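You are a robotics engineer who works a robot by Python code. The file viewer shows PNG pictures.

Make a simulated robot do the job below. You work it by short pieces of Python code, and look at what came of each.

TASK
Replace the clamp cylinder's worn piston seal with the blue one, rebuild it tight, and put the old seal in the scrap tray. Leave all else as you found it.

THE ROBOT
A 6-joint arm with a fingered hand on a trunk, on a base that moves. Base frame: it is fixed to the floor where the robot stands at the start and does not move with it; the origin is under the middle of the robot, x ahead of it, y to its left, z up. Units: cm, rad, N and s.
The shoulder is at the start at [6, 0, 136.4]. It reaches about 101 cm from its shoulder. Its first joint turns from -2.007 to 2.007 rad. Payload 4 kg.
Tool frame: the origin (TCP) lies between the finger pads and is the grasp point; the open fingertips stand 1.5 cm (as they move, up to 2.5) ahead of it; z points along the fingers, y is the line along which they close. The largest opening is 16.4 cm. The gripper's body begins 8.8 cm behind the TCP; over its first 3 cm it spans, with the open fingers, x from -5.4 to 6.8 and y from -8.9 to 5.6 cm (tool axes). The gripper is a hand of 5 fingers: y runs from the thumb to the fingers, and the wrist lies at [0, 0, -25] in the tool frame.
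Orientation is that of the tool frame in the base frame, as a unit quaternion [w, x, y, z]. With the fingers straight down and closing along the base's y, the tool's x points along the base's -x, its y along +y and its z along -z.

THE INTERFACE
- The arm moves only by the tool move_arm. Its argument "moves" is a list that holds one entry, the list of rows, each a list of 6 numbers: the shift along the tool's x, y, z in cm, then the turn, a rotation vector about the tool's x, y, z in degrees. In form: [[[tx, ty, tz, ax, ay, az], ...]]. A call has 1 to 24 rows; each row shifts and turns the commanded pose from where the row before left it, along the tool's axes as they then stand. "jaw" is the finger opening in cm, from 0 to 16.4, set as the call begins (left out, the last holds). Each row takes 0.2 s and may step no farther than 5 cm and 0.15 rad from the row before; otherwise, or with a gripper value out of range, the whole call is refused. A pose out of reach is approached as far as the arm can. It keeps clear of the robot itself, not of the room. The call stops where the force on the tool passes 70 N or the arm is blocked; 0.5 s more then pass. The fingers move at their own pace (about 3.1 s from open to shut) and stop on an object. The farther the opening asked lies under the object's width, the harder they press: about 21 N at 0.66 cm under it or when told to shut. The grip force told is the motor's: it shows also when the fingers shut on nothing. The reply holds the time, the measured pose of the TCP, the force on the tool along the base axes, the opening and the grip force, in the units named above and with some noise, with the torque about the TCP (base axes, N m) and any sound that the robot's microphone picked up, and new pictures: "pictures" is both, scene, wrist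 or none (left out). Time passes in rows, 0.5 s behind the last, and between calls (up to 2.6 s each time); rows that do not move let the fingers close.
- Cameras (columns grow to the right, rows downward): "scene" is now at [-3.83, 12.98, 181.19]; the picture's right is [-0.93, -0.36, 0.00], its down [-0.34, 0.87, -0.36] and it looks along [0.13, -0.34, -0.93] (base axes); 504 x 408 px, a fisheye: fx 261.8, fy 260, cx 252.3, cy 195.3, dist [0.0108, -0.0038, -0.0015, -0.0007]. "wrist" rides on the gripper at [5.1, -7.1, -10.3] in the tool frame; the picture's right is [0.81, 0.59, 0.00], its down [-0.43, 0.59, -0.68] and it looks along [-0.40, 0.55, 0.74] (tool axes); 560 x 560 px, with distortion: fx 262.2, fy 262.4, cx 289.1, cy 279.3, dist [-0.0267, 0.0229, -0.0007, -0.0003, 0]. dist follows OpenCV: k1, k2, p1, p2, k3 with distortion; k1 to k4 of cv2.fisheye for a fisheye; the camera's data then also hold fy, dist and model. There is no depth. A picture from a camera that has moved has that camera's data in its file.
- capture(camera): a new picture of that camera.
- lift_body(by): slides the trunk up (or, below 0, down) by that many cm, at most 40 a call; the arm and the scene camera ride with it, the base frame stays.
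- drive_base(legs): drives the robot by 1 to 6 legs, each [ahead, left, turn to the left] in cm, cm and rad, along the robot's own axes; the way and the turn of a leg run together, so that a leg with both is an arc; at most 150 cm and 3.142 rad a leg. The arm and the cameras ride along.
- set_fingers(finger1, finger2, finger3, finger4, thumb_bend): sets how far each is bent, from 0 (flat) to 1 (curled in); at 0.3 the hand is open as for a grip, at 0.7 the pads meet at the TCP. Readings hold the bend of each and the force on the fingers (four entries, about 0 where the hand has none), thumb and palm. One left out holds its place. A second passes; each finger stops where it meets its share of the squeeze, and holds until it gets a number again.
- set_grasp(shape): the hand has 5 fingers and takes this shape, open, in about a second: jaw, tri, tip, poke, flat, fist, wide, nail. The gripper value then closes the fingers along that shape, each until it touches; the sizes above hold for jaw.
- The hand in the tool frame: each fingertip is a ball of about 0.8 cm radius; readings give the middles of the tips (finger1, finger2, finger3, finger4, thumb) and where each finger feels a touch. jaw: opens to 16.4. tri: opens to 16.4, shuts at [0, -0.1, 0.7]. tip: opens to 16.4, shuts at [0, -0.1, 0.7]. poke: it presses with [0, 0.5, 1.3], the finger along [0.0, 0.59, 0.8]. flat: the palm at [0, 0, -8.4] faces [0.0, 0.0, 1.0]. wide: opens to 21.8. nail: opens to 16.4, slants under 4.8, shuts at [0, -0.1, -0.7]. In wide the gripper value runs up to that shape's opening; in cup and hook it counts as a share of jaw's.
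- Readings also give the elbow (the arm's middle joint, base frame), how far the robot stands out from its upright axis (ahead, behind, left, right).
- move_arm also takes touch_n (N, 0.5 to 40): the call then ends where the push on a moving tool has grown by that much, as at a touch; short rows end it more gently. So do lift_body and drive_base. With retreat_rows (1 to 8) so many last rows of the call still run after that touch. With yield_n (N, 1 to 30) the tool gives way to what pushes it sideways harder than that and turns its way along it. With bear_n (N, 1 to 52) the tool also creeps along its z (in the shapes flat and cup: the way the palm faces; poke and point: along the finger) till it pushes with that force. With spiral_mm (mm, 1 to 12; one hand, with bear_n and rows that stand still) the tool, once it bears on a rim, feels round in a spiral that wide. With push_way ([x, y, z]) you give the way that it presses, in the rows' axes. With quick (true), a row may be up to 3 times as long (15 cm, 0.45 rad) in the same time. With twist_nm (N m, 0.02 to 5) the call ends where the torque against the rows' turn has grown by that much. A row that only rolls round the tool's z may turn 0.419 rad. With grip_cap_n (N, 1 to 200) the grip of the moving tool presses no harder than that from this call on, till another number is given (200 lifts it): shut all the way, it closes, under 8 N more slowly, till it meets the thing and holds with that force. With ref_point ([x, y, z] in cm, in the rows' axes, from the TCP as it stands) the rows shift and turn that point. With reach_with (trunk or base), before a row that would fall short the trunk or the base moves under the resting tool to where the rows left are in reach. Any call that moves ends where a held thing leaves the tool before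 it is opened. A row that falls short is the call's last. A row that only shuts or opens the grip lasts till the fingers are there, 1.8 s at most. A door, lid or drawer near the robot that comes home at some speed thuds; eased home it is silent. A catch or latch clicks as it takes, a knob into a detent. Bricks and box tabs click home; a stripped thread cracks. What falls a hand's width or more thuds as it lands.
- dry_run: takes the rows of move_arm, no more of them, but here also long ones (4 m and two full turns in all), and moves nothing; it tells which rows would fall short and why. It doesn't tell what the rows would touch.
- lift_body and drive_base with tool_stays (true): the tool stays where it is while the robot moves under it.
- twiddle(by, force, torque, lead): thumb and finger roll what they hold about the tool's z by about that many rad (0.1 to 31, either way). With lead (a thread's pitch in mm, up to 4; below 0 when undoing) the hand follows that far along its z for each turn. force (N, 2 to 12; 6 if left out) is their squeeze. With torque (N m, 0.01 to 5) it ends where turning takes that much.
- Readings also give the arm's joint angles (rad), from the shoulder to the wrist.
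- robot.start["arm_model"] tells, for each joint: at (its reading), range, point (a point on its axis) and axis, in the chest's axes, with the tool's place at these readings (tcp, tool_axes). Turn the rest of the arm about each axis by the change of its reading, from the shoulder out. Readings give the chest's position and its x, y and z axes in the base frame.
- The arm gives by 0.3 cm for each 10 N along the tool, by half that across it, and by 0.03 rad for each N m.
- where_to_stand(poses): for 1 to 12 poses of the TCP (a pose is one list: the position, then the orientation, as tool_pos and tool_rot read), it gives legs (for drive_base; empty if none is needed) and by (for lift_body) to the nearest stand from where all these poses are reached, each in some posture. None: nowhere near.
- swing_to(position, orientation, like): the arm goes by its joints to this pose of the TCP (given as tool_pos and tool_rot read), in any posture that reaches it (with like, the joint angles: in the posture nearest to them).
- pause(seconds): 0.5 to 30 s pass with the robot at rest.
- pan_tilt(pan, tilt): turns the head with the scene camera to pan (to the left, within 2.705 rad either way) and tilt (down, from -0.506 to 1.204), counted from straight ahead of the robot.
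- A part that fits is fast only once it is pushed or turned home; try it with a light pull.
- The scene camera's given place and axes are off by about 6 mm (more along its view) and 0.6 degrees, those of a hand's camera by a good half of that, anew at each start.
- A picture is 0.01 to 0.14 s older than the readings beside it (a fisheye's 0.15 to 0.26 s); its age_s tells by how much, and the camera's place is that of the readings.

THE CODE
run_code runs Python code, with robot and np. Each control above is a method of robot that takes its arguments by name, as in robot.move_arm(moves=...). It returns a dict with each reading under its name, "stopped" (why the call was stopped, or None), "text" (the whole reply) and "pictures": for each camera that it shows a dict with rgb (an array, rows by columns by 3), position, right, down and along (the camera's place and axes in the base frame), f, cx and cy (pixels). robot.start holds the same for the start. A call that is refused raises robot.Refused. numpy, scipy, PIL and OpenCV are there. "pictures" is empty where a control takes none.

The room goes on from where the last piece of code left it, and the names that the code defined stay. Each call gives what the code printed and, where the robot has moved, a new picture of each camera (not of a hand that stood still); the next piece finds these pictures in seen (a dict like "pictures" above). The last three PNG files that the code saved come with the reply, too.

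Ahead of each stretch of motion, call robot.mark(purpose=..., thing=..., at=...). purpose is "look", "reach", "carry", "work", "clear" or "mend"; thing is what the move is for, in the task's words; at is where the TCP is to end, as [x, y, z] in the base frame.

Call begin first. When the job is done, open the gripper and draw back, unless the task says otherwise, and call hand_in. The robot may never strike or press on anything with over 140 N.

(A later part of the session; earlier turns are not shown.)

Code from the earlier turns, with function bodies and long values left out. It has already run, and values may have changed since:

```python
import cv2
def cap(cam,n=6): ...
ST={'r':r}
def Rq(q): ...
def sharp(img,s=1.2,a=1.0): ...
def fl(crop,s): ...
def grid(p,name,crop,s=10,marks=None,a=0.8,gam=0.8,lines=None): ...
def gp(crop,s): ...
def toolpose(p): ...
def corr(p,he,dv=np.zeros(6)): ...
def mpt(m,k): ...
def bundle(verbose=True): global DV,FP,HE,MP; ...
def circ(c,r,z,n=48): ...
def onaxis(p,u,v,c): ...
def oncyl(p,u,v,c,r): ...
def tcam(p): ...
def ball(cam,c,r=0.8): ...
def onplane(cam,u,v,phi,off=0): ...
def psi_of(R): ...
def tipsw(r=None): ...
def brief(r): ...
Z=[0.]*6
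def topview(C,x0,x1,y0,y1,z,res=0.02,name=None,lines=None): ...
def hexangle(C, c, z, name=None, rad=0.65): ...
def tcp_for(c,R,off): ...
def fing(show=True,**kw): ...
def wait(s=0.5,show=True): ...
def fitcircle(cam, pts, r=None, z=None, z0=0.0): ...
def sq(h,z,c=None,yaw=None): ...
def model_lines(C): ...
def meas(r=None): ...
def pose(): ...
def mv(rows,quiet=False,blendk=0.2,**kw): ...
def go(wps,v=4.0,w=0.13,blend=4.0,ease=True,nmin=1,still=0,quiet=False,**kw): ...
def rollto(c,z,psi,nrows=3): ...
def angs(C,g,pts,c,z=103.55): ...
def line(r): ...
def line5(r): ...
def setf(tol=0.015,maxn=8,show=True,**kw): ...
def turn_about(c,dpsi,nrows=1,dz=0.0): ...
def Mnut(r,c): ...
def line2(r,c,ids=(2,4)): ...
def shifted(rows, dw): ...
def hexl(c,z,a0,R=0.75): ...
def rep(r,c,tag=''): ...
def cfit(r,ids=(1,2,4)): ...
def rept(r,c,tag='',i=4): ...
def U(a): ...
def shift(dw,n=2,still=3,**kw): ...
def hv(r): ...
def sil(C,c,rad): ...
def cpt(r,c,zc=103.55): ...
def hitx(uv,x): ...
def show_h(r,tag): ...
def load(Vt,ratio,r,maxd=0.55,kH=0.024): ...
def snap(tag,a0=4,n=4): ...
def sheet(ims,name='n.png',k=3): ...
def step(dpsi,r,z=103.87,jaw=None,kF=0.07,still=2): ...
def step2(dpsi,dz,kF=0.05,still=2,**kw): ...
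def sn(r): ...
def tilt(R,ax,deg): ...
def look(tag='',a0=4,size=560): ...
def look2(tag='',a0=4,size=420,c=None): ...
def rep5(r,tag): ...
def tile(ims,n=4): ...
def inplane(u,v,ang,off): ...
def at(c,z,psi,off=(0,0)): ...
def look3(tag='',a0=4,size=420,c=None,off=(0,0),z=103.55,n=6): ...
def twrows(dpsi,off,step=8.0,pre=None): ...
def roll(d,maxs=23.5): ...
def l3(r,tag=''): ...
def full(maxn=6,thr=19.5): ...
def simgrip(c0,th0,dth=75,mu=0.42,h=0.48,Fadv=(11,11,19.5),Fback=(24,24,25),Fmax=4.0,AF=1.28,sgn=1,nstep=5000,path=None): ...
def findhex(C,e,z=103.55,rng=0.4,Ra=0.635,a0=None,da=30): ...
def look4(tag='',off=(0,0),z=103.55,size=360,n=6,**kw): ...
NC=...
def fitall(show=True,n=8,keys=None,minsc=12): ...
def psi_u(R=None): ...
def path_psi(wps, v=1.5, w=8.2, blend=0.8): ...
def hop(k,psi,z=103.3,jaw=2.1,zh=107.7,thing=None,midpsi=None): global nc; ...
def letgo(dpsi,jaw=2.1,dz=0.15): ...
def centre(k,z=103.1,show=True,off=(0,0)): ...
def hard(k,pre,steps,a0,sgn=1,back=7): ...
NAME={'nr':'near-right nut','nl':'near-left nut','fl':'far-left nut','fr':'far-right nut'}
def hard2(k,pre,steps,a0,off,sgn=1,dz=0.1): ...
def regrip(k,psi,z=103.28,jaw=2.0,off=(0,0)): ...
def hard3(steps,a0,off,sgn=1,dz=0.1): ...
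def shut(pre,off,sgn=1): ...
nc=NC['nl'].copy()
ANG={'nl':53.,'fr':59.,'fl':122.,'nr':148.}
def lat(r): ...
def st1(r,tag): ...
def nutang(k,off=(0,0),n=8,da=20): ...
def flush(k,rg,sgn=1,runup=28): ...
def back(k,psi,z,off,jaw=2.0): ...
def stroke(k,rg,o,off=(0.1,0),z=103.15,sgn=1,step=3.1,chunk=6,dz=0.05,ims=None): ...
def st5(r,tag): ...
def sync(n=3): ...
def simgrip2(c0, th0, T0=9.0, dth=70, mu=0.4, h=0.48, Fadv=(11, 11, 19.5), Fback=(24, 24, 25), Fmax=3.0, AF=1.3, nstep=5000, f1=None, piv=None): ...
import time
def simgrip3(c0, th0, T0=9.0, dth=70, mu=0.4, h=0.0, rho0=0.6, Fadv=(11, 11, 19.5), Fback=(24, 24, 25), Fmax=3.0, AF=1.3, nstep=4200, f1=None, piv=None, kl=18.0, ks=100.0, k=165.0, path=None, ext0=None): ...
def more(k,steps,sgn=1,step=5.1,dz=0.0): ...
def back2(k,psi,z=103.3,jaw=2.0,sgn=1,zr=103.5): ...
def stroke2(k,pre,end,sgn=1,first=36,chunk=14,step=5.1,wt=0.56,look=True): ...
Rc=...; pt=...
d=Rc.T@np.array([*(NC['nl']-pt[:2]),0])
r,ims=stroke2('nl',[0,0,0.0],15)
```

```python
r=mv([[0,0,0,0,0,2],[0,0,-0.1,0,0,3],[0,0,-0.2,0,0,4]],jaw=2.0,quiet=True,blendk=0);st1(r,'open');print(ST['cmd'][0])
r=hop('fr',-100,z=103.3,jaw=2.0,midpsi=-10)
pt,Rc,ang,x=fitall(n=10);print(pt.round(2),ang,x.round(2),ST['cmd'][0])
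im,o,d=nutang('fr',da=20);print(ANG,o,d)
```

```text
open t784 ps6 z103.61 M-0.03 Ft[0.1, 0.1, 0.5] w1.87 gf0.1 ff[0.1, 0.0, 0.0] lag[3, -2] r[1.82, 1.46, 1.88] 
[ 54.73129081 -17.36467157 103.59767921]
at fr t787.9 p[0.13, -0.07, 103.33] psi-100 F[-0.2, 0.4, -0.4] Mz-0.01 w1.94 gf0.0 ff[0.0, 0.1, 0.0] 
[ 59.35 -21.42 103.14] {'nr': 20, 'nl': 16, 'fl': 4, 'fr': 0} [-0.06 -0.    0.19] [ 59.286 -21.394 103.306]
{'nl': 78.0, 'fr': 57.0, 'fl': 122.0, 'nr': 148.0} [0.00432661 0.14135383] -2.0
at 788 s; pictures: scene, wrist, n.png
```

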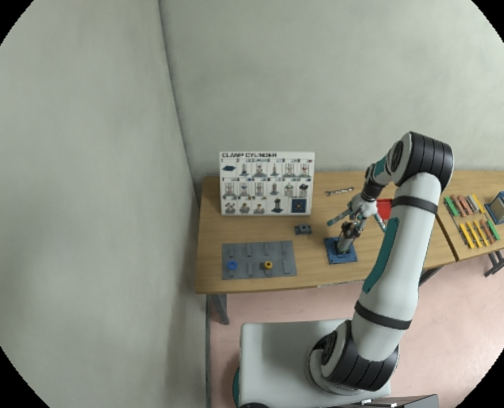

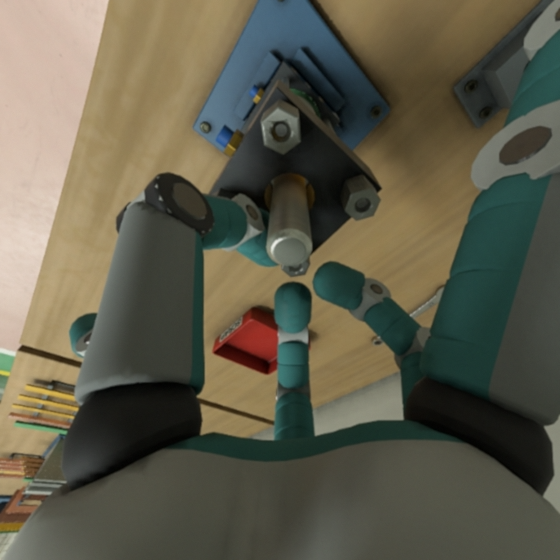

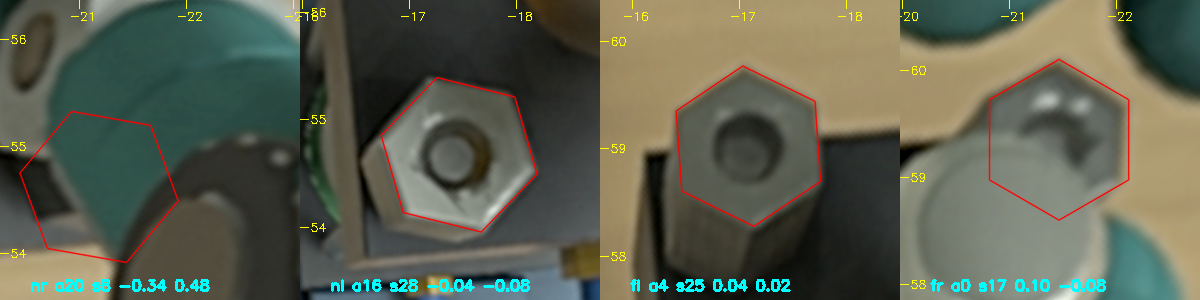

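```python
ANG['fr']=59.
r,ims=stroke2('fr',[0.0,-0.03,0.05],-22,first=34,chunk=11)
if ims: sheet(ims,k=4)
```

```text
grip t791 ps-100 z103.38 M0.02 Ft[1.0, -0.5, -6.3] w0.45 gf20.8 ff[12.0, 12.9, 20.2] lag[-3, 3] r[1.2, 1.18, 0.96] 
  run t792 ps-66 z103.41 M-0.02 Ft[-1.0, 3.7, -4.3] w0.08 gf14.2 ff[10.5, 0.0, 0.1] lag[9, 20] r[0.74, 0.53, 0.4]
at 792 s; pictures: scene, wrist, n.png
```

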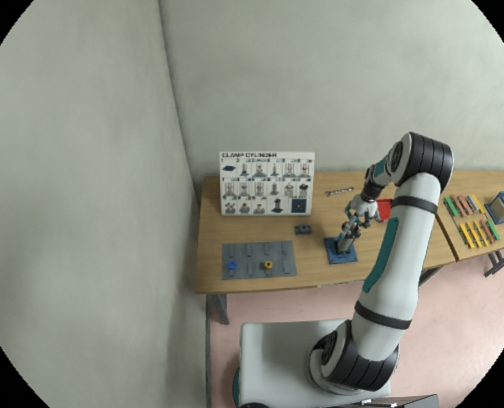

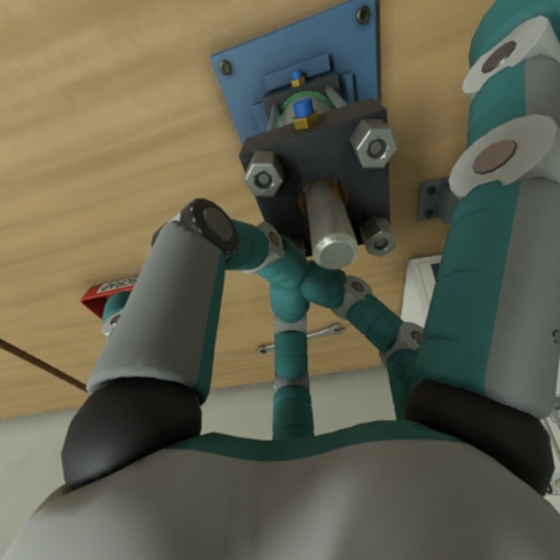

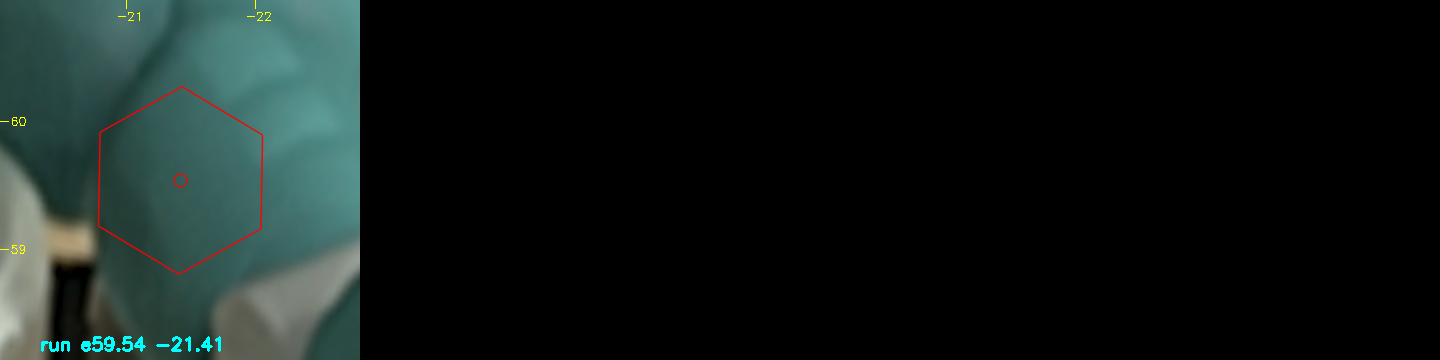

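```python
print(ST['cmd'][0])
r=back2('fr',-100,z=103.17)
pt,Rc,ang,x=fitall(n=10,keys=['nl','fl','fr']);print(pt.round(2),ang,x.round(2),ST['cmd'][0])
d=Rc.T@np.array([*(NC['fr']-pt[:2]),0]);print(d.round(2))
```

```text
[ 59.25634537 -21.38880013 103.11601694]
  back t796 ps-100 z103.20 M-0.02 Ft[0.0, -0.0, -0.3] w2.03 gf0.1 ff[0.0, 0.0, 0.2] lag[1, 1] r[1.83, 1.84, 1.81] 
[ 59.34 -21.39 102.94] {'nl': 16, 'fl': 2, 'fr': 56} [0.01 0.01 0.04] [ 59.268 -21.386 103.176]
[-0.   -0.08  0.  ]
at 796 s; pictures: scene, wrist, n.png
```

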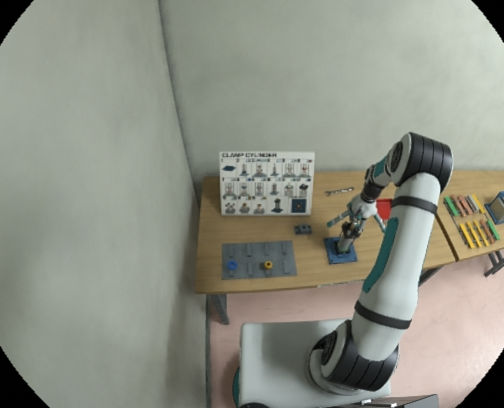

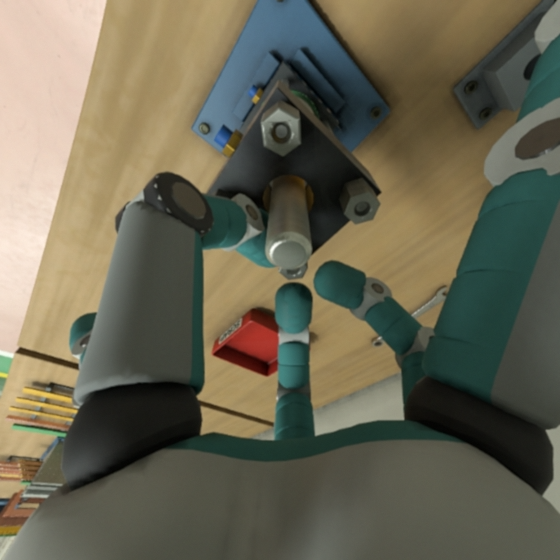

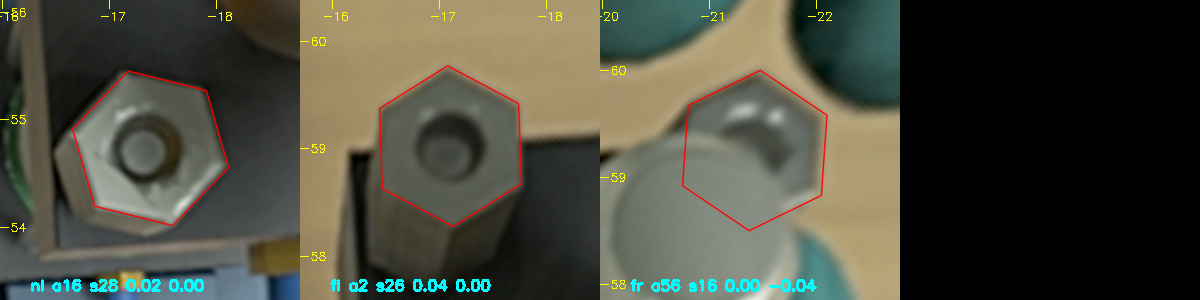

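```python
r,ims=stroke2('fr',[0.0,-0.06,-0.04],-22,first=34,chunk=11,wt=0.6)
if ims: sheet(ims,k=4)
```

```text
grip t799 ps-100 z103.21 M0.00 Ft[1.0, 0.1, -3.3] w0.76 gf20.6 ff[10.1, 11.4, 18.6] lag[3, 1] r[1.31, 1.22, 1.12] 
  run t800 ps-66 z103.25 M-0.09 Ft[0.1, -0.6, -5.0] w0.77 gf21.2 ff[13.9, 12.5, 21.7] lag[14, 15] r[1.34, 1.25, 1.22] 
  tw t801 ps-55 z103.35 M-0.17 Ft[-1.3, 0.5, -4.7] w0.76 gf20.6 ff[16.9, 12.8, 20.2] lag[11, 15] r[1.37, 1.25, 1.04] 
  tw t802 ps-44 z103.41 M-0.15 Ft[-3.7, 0.7, -3.6] w0.62 gf20.8 ff[20.2, 13.7, 18.2] lag[9, 19] r[1.51, 1.1, 1.11] 
  tw t803 ps-33 z103.38 M-0.04 Ft[-3.4, 1.1, -5.7] w0.69 gf21.4 ff[15.6, 12.7, 21.3] lag[-12, -31] r[1.37, 1.28, 1.18] 
  tw t804 ps-22 z103.37 M-0.07 Ft[0.1, 1.9, -6.2] w0.7 gf20.7 ff[13.4, 14.7, 23.6] lag[-6, -16] r[1.31, 1.32, 1.18]
at 804 s; pictures: scene, wrist, n.png
```

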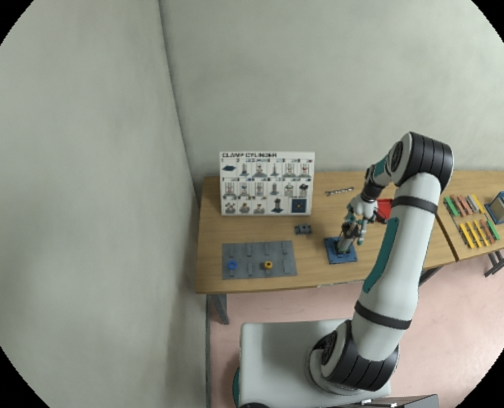

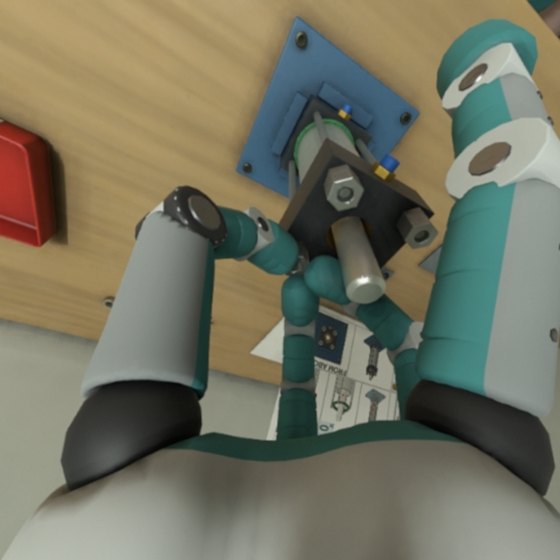

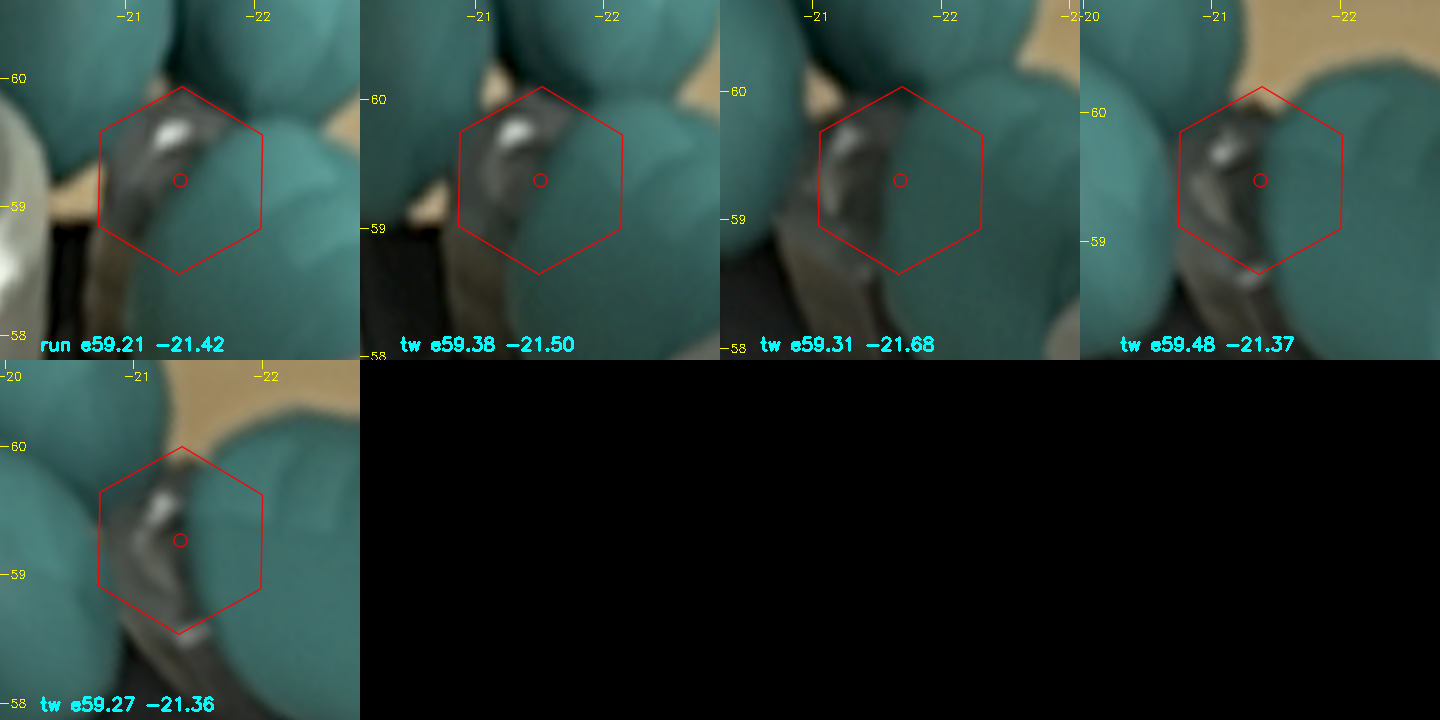

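```python
D0=np.arange(-30,30,10.);t0=time.time()
for kw in (dict(mu=0.35),dict(h=0.2,rho0=0.5,mu=0.33),dict(h=0.12,rho0=0.55,mu=0.3,Fback=(21,21,24))):
    print(kw)
    for piv in (25,45,65):
        o=simgrip3(np.zeros((len(D0),2)),D0+30,dth=piv+14,piv=piv,nstep=4200,**kw);g=simgrip3(np.zeros((len(D0),2)),D0+30,T0=0.26,dth=piv+14,piv=piv,nstep=4200,**kw)
        n0=int(35*piv/(piv+14))
        print('  piv',piv,'delta at onset',((D0+piv)%60).round(0),'peak before',o[1][:n0].max(0).round(2),'after',o[1][n0:].max(0).round(2),'gain',g[5][-1].round(0),'Fp',g[7].max(0).round(0),'c',g[3][-1,:,0].round(1))
print(time.time()-t0)
```

```text
{'mu': 0.35}
  piv 25 delta at onset [55.  5. 15. 25. 35. 45.] peak before [0.06 0.1  0.1  0.09 0.11 0.08] after [0.14 0.14 0.15 0.15 0.18 0.18] gain [0. 0. 0. 0. 0. 0.] Fp [22. 19. 17. 17. 16. 32.] c [-0.2 -0.2 -0.4 -0.4 -0.4 -0.1]
  piv 45 delta at onset [15. 25. 35. 45. 55.  5.] peak before [0.22 0.21 0.14 0.19 0.21 0.14] after [0.25 0.24 0.21 0.23 0.17 0.3 ] gain [0. 0. 0. 0. 0. 4.] Fp [25. 18. 13.  8. 21. 28.] c [-0.1 -0.3 -0.5 -0.5 -0.2 -0.1]
  piv 65 delta at onset [35. 45. 55.  5. 15. 25.] peak before [0.26 0.23 0.26 0.25 0.22 0.22] after [0.18 0.27 0.25 0.2  0.28 0.17] gain [1. 1. 0. 0. 1. 0.] Fp [54. 10.  0.  0. 24. 53.] c [ 0.6 -0.4 -1.1 -1.2 -0.1  0.6]
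{'h': 0.2, 'rho0': 0.5, 'mu': 0.33}
  piv 25 delta at onset [55.  5. 15. 25. 35. 45.] peak before [0.11 0.14 0.14 0.13 0.1  0.12] after [0.18 0.16 0.13 0.19 0.16 0.15] gain [0. 0. 0. 0. 0. 0.] Fp [24. 19. 18. 16. 22. 25.] c [-0.2 -0.2 -0.4 -0.4 -0.2 -0.2]
  piv 45 delta at onset [15. 25. 35. 45. 55.  5.] peak before [0.23 0.16 0.16 0.22 0.13 0.22] after [0.19 0.21 0.26 0.16 0.21 0.25] gain [0. 0. 0. 0. 0. 0.] Fp [24. 16. 11. 20. 29. 30.] c [-0.2 -0.4 -0.6 -0.3 -0.1 -0. ]
  piv 65 delta at onset [35. 45. 55.  5. 15. 25.] peak before [0.21 0.25 0.25 0.21 0.24 0.22] after [0.17 0.25 0.21 0.18 0.28 0.07] gain [0. 0. 0. 0. 1. 0.] Fp [24. 23.  0. 18. 32. 42.] c [-0.1 -0.2 -1.1 -0.3  0.1  0.3]
{'h': 0.12, 'rho0': 0.55, 'mu': 0.3, 'Fback': (21, 21, 24)}
  piv 25 delta at onset [55.  5. 15. 25. 35. 45.] peak before [0.09 0.12 0.11 0.1  0.1  0.09] after [0.13 0.13 0.09 0.15 0.12 0.11] gain [0. 0. 0. 0. 0. 0.] Fp [23. 16. 14. 13. 21. 26.] c [-0.2 -0.2 -0.5 -0.5 -0.3 -0.2]
  piv 45 delta at onset [15. 25. 35. 45. 55.  5.] peak before [0.24 0.17 0.13 0.21 0.1  0.19] after [0.2  0.14 0.23 0.24 0.2  0.27] gain [0. 0. 0. 0. 0. 1.] Fp [26. 15.  9.  6. 26. 24.] c [-0.  -0.4 -0.6 -0.6 -0.1 -0.1]
  piv 65 delta at onset [35. 45. 55.  5. 15. 25.] peak before [0.24 0.19 0.24 0.23 0.24 0.21] after [0.07 0.14 0.15 0.11 0.25 0.19] gain [0. 0. 0. 0. 0. 0.] Fp [40. 22.  0. 14. 29. 55.] c [ 0.3 -0.2 -1.2 -0.4  0.   0.5]
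16.478946685791016
at 804 s; pictures: none, as the robot has not moved
```

```python
def back3(k,psi,z=103.17,off=(0,0),jaw=2.0,sgn=1,zr=103.5):
    robot.mark(purpose='reach',thing=NAME[k],at=[float(NC[k][0]),float(NC[k][1]),z])
    p0=psi_u();p,R=pose()
    r=mv([[0,0,0,0,0,sgn*2],[0,0,-max(zr-p[2],0)/2,0,0,sgn*2],[0,0,-max(zr-p[2],0)/2,0,0,sgn*2]],jaw=jaw,quiet=True,blendk=0)
    r=go([at(NC[k],zr,p0+(psi-p0)*0.7,off),at(NC[k],z,psi,off)],v=0.5,w=0.147,blend=0.05,ease=False,quiet=True);st1(r,'back');return r
def aim(k,off,zv,keys=None,show=False):
    pt,Rc,ang,x=fitall(n=8,keys=keys,show=show);d=Rc.T@np.array([*(NC[k]-pt[:2]),0])
    pre=np.clip([d[0]-off[0],d[1]-off[1],pt[2]-zv],-0.2,0.2);print('  vis',pt.round(2),ang,'pre',pre.round(2));return pre,ang
def stroke3(k,pre,end,off=(0,0),sgn=1,first=36,chunk=12,step=5.1,wt=0.62,look=True):
    robot.mark(purpose='work',thing=NAME[k]+(' (undo)' if sgn>0 else ' (tighten)'),at=[float(nc[0]),float(nc[1]),103.3])
    r=mv([list(pre)+[0,0,0]]+[Z]*9,jaw=0.0,grip_cap_n=200,quiet=True);up=0
    if r['grasp_force']<9 and r['grip_width']>0.8: r=mv([[0,0,-0.05,0,0,-sgn*1.5]]*2+[Z]*6,quiet=True);up=0.1
    r=full(2,17);st1(r,'grip');ims=[]
    def ok(r):
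        t=np.array(r['fingertips'])
        return not(r['stopped'] or np.hypot(*r['force'][:2])>8 or r['grasp_force']<12 or np.hypot(t[[1,2],0],t[[1,2],1]).max()>1.75 or min(r['finger forces'][i] for i in(1,2,4))<3)
    if not ok(r): return r,ims
    dz=float(np.clip(0.1+(wt-r['grip_width'])*0.6,-0.1,0.16))+(0.5*up if r['grip_width']>0.84 else 0)
    r=mv(twrows(sgn*first,off,8.1,pre=[0,0,dz]),quiet=True);st1(r,'run');pk=0
    if look: ims.append(look3('run',a0=ANG[k],size=360))
    while (end-psi_u())*sgn>2.5 and ok(r):
        m=-sgn*r['moment'][2];pk=max(pk,m)
        if sgn*sum(lat(r))<-12 and m<0.13 and pk>0.12: break
        r=mv(twrows(sgn*min(chunk,(end-psi_u())*sgn),off,step),quiet=True);st1(r,'tw')
        if look: ims.append(look3('tw',a0=ANG[k],size=360))
    return r,ims
off=(-0.18,0)
r=back3('fr',-99,z=103.2,off=off)
pre,ang=aim('fr',off,103.0,keys=['nl','fl','fr']);pre[2]=np.clip(pre[2],-0.06,0.06)
r,ims=stroke3('fr',pre,-22,off=off,first=32,chunk=10)
if ims: sheet(ims,k=4)
```

```text
back t808 ps-99 z103.09 M0.05 Ft[-0.6, 0.7, 0.2] w1.94 gf0.2 ff[0.0, 0.0, 0.4] lag[-3, -2] r[1.72, 1.81, 1.84] 
  vis [ 59.38 -21.22 102.96] {'nl': 22, 'fl': 2, 'fr': 4} pre [-0.   -0.1  -0.04]
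  grip t812 ps-99 z103.32 M-0.01 Ft[-1.4, 1.0, -2.9] w0.63 gf20.9 ff[11.0, 14.6, 19.4] lag[0, 0] r[1.18, 1.33, 1.2] 
  run t813 ps-67 z103.68 M-0.01 Ft[-1.3, 3.8, -5.8] w0.01 gf17.4 ff[11.4, 4.9, 0.0] lag[14, 8] r[0.62, 1.17, 0.43]
at 813 s; pictures: scene, wrist, n.png
```

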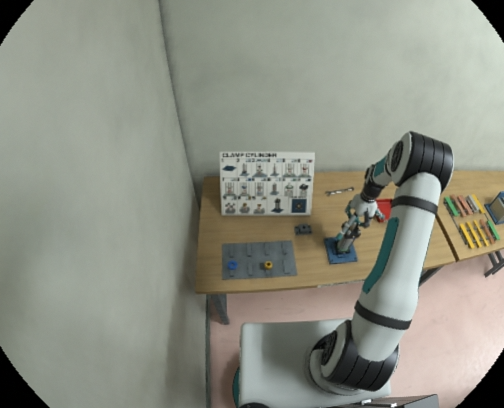

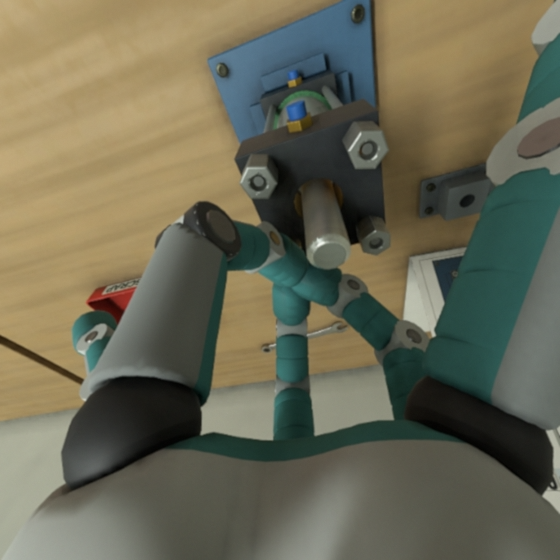

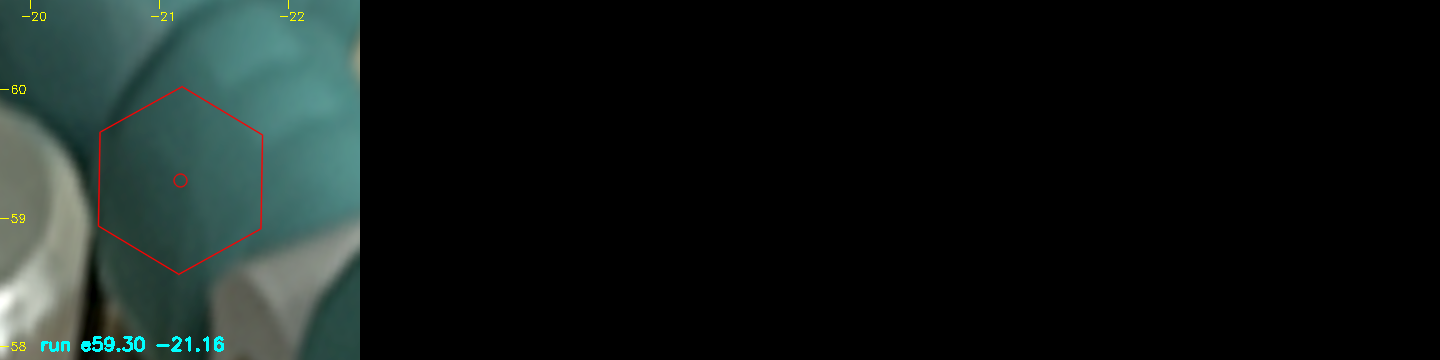

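```python
robot.mark(purpose='clear',thing='far-right nut',at=[59.3,-21.4,103.7])
r=mv([[0,0,-0.1,0,0,2],[0,0,-0.2,0,0,2],[0,0,-0.2,0,0,2]],jaw=2.0,quiet=True,blendk=0);st1(r,'open')
r=hop('nl',-273,z=103.2,jaw=2.0,midpsi=-75)
pre,ang=aim('nl',(0,0),103.0,show=True)
```

```text
open t814 ps-73 z103.55 M-0.01 Ft[-0.0, -0.5, -1.1] w2.07 gf0.1 ff[0.0, 0.0, 0.0] lag[-1, 0] r[1.87, 1.81, 1.83] 
at nl t818.8 p[0.03, 0.07, 103.14] psi87 F[1.3, -0.5, 0.5] Mz0.01 w2.08 gf0.0 ff[0.0, 0.1, 0.0] 
  vis [ 54.76 -17.32 103.14] {'nr': 16, 'nl': 14, 'fl': 56, 'fr': 0} pre [0.06 0.04 0.14]
at 819 s; pictures: scene, wrist, n.png
```

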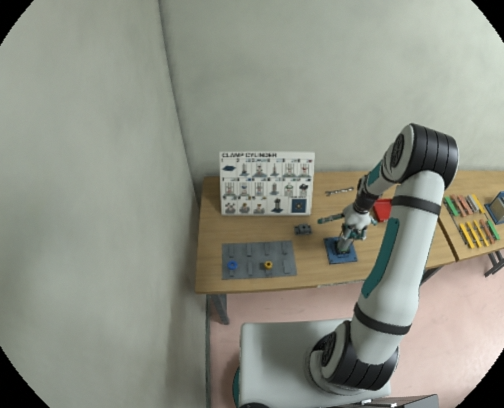

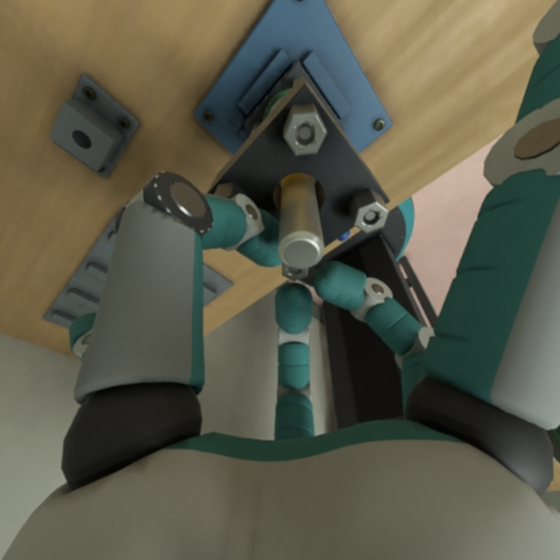

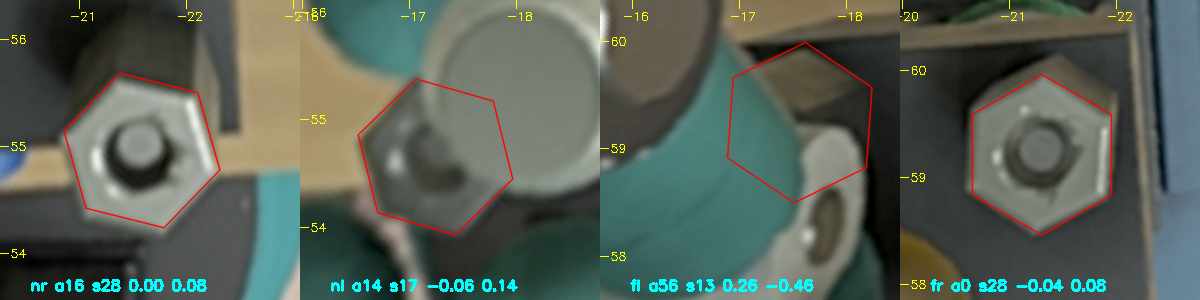

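```python
ANG['nl']=75.
pre,ang=aim('nl',(0,0),103.1,keys=['nr','nl','fr']);pre[2]=0.0
r,ims=stroke3('nl',pre,-202,first=36,chunk=12,wt=0.66)
if ims: sheet(ims,k=4)
```

```text
vis [ 54.75 -17.33 103.11] {'nr': 16, 'nl': 18, 'fr': 0} pre [0.05 0.03 0.01]
  grip t822 ps-273 z103.24 M-0.03 Ft[1.0, -0.2, -2.2] w0.7 gf19.9 ff[8.9, 10.5, 16.4] lag[-1, 0] r[1.24, 1.37, 1.2] 
  run t823 ps-237 z103.27 M-0.13 Ft[1.2, -2.0, -5.5] w0.7 gf20.6 ff[12.3, 12.7, 22.3] lag[15, 12] r[1.26, 1.38, 1.2] 
  tw t824 ps-225 z103.22 M-0.08 Ft[-1.4, -3.4, -7.3] w0.71 gf21.3 ff[14.8, 11.9, 23.6] lag[11, 16] r[1.4, 1.3, 1.12] 
  tw t825 ps-213 z103.37 M-0.19 Ft[-2.4, -3.2, -8.6] w0.78 gf20.8 ff[16.2, 13.2, 25.0] lag[4, 11] r[1.37, 1.2, 1.08] 
  tw t826 ps-202 z103.39 M-0.16 Ft[-0.9, -3.7, -7.3] w0.78 gf20.9 ff[11.4, 13.9, 26.0] lag[-9, -15] r[1.31, 1.29, 1.07]
at 826 s; pictures: scene, wrist, n.png
```

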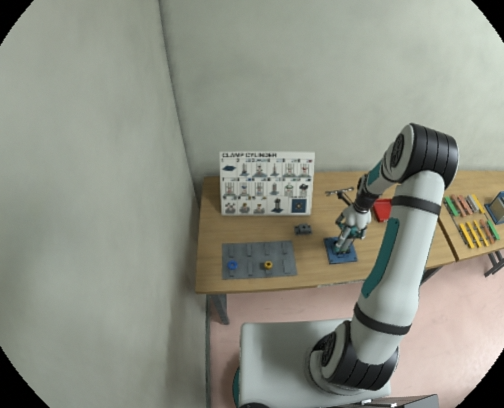

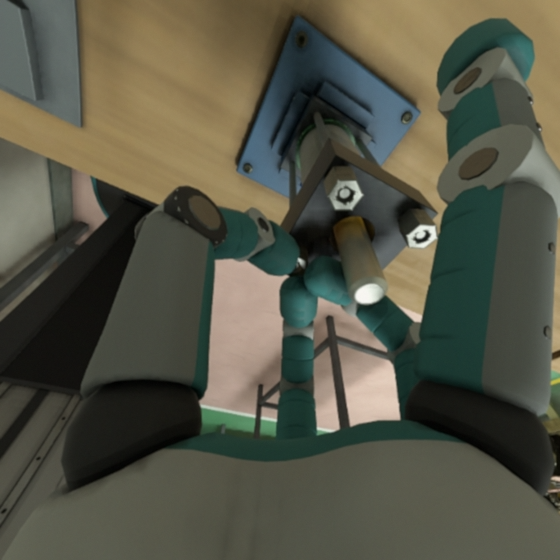

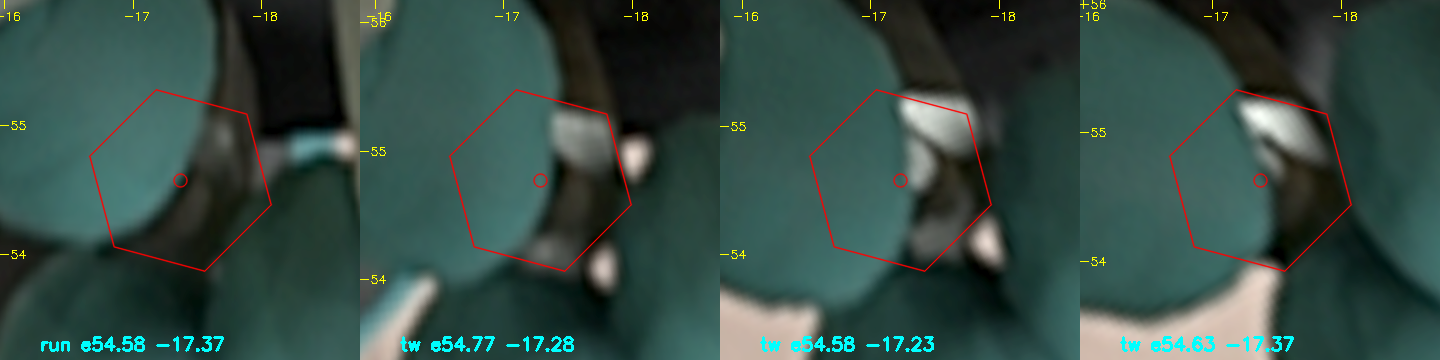

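```python
VIEWS=[]
def keepview(tag):
    W=cap('wrist',12);C=corr(W,HE);VIEWS.append((tag,C));return C
keepview('nlA_end')
r=back3('nl',-273,z=103.2)
C=keepview('nlA_start')
ims=[]
for tag,C in VIEWS:
    for k in NC:
        sc,c,a=findhex(C,NC[k],103.55,rng=0.5,Ra=0.65);v=(c-C['position'][:2])/(C['position'][2]-103.55)
        im=topview(C,c[0]-0.9,c[0]+0.9,c[1]-0.9,c[1]+0.9,103.55,res=0.005,lines=[circ(c,0.02,103.55),np.array([[*c,103.55],[*(c-0.3*v),103.55]])])[:360,:360].copy()
        cv2.putText(im,'%s a%d s%.0f v%.2f %.2f'%(k,a,sc,*v),(10,350),0,0.55,(0,255,255),2);ims.append(im)
sheet(ims,k=4)
```

```text
back t830 ps-273 z103.17 M-0.03 Ft[-0.5, 0.2, -0.4] w2.0 gf0.1 ff[0.1, 0.1, 0.5] lag[2, -1] r[1.74, 1.78, 1.8]
at 830 s; pictures: scene, wrist, n.png
```

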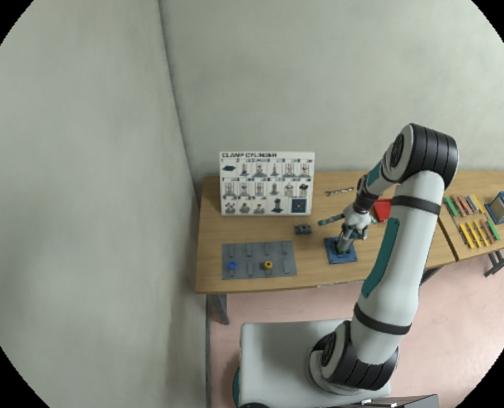

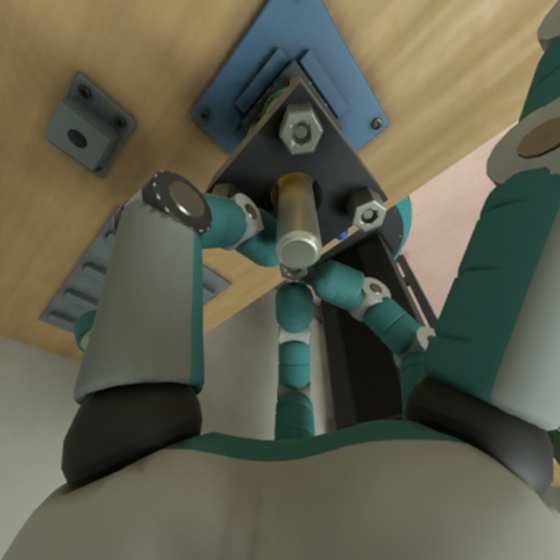

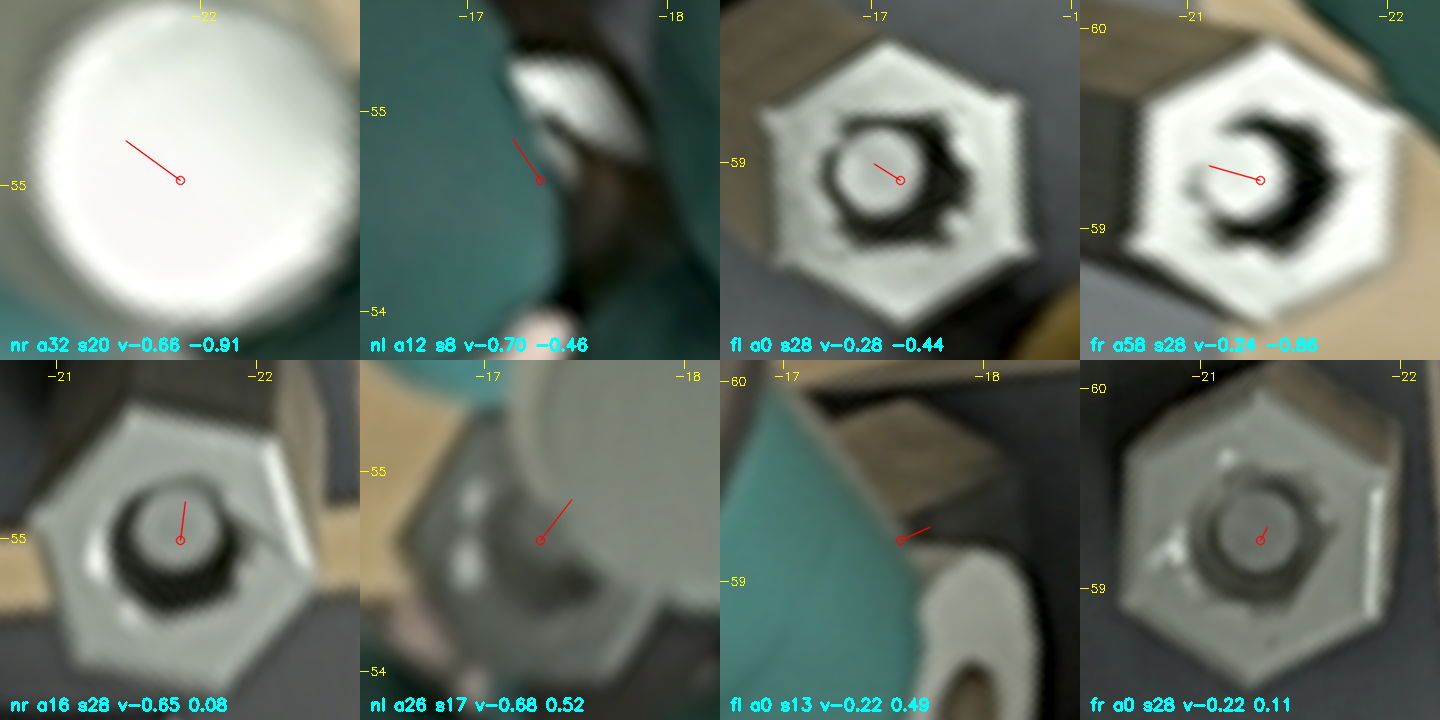

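```python
ANG['nl']=86.
pre,ang=aim('nl',(0,0),103.1,keys=['nr','nl','fr']);pre[2]=np.clip(pre[2],-0.05,0.05)
r,ims=stroke3('nl',pre,-201,first=44,chunk=14,wt=0.66)
if ims: sheet(ims,k=4)
```

```text
vis [ 54.63 -17.38 103.07] {'nr': 16, 'nl': 26, 'fr': 0} pre [-0.01 -0.09 -0.03]
  grip t834 ps-273 z103.38 M0.00 Ft[-0.7, 0.6, -3.9] w0.67 gf10.3 ff[6.4, 7.5, 9.4] lag[-2, -2] r[1.21, 1.21, 1.24]
at 834 s; pictures: scene, wrist
```

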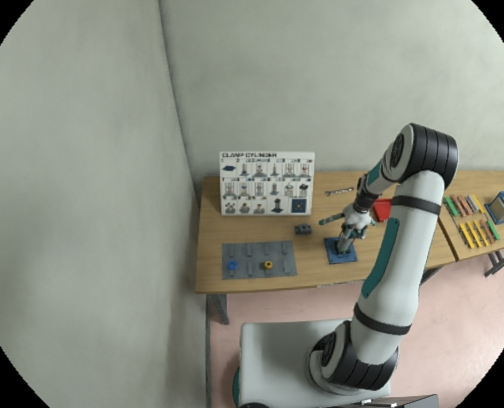

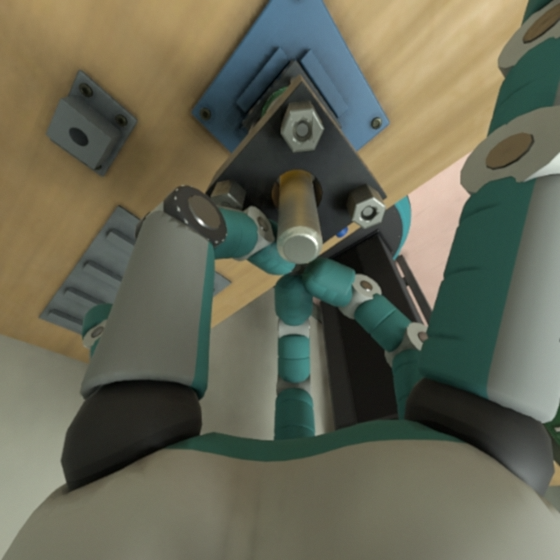

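```python
def ok3(r,g=12):
    t=np.array(r['fingertips'])
    return not(r['stopped'] or np.hypot(*r['force'][:2])>8 or r['grasp_force']<g or np.hypot(t[[1,2],0],t[[1,2],1]).max()>1.75 or min(r['finger forces'][i] for i in(1,2,4))<3)
def cont3(k,end,off=(0,0),sgn=1,first=40,chunk=14,step=5.1,dz=0.08,look=True):
    ims=[];r=mv(twrows(sgn*first,off,6.1,pre=[0,0,dz]),quiet=True);st1(r,'run');pk=0
    if look: ims.append(look3('run',a0=ANG[k],size=360))
    while (end-psi_u())*sgn>2.5 and ok3(r,8):
        m=-sgn*r['moment'][2];pk=max(pk,m)
        if sgn*sum(lat(r))<-12 and m<0.13 and pk>0.12: break
        r=mv(twrows(sgn*min(chunk,(end-psi_u())*sgn),off,step),quiet=True);st1(r,'tw')
        if look: ims.append(look3('tw',a0=ANG[k],size=360))
    return r,ims
r,ims=cont3('nl',-201,first=44);sheet(ims,k=3)
```

```text
run t836 ps-229 z103.39 M-0.09 Ft[-3.1, 1.2, -7.2] w0.65 gf21.1 ff[16.7, 14.6, 21.9] lag[18, 14] r[1.36, 1.22, 1.24] 
  tw t837 ps-215 z103.34 M-0.09 Ft[-5.0, 1.1, -8.3] w0.61 gf20.9 ff[20.1, 13.0, 23.3] lag[18, 8] r[1.36, 1.06, 1.24] 
  tw t839 ps-201 z103.37 M-0.14 Ft[-6.0, 1.4, -10.3] w0.62 gf21.0 ff[22.6, 12.2, 25.3] lag[17, 5] r[1.38, 1.05, 1.24]
at 839 s; pictures: scene, wrist, n.png
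```

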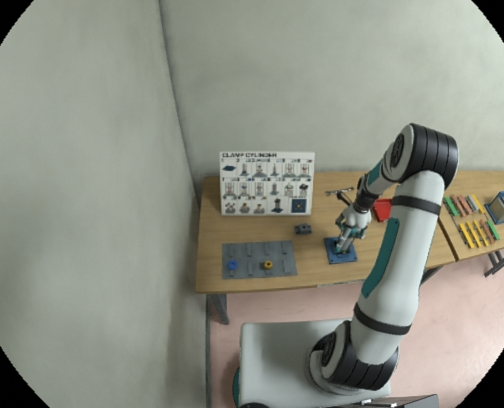

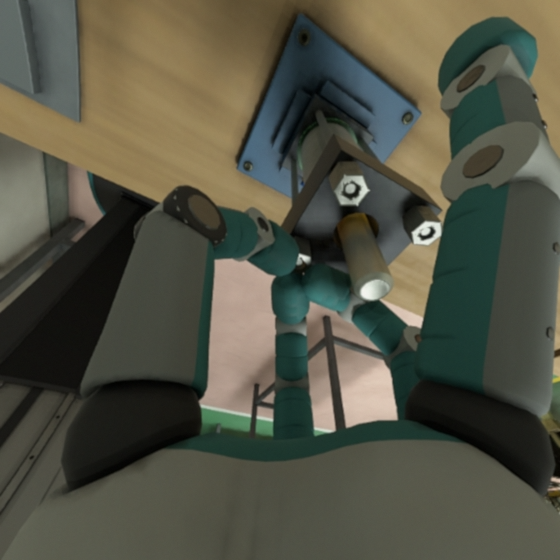

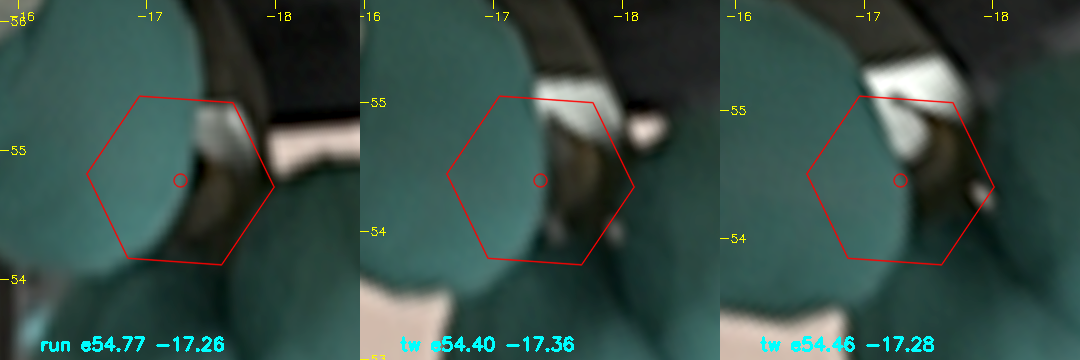

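```python
print(ST['r']['touch'])
r=mv(twrows(7,(0,0),3.6),quiet=True);st1(r,'tw');print(r['touch']);ims=[look3('tw',a0=100,size=360)]
ANG['nl']=104.
r=back3('nl',-273,z=103.2)
im,o,d=nutang('nl',da=20);print(ANG,o,d);sheet(ims+[im],k=2)
```

```text
[None, [0.56, 0.64, -0.02], [-0.11, 0.68, 0.06], None, [0.24, -0.67, -0.08]]
  tw t840 ps-194 z103.46 M-0.17 Ft[-5.1, 2.0, -10.0] w0.64 gf21.2 ff[25.5, 13.9, 26.3] lag[17, -2] r[1.38, 0.98, 1.24] 
[None, [0.39, 0.71, -0.05], [-0.06, 0.78, -0.19], None, [0.35, -0.72, -0.09]]
  back t844 ps-273 z103.17 M0.00 Ft[-0.3, 0.3, 0.5] w2.06 gf0.0 ff[0.0, 0.1, 0.0] lag[-2, 0] r[1.85, 1.86, 1.74] 
{'nl': 110.0, 'fr': 59.0, 'fl': 122.0, 'nr': 148.0} [-0.11300934  0.12660426] 6.0
at 844 s; pictures: scene, wrist, n.png
```

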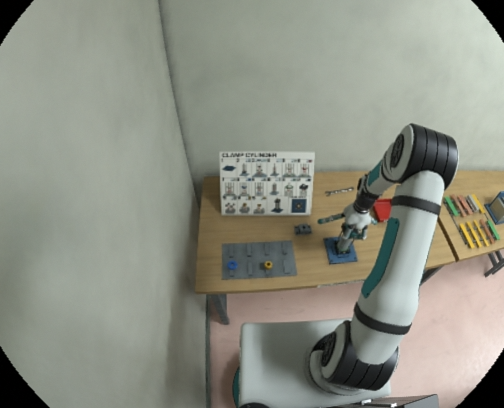

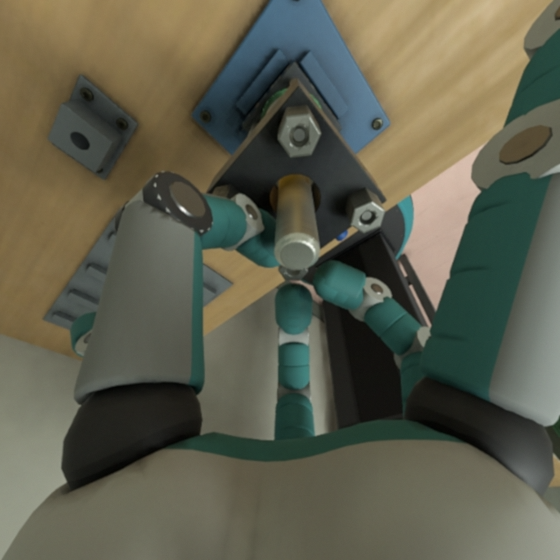

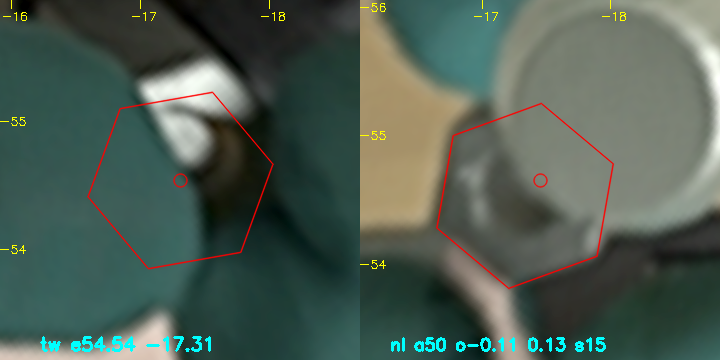

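```python
ANG['nl']=109.
r=hop('fr',-241,z=103.2,jaw=2.0)
pre,ang=aim('fr',(0,0),103.08,show=True)
```

```text
at fr t846.7 p[0.03, 0.05, 103.11] psi119 F[-0.5, 0.5, -0.6] Mz-0.01 w2.06 gf0.1 ff[0.0, 0.0, 0.0] 
  vis [ 59.16 -21.38 103.  ] {'nr': 6, 'nl': 44, 'fl': 6, 'fr': 58} pre [ 0.05 -0.09 -0.08]
at 847 s; pictures: scene, wrist, n.png
```

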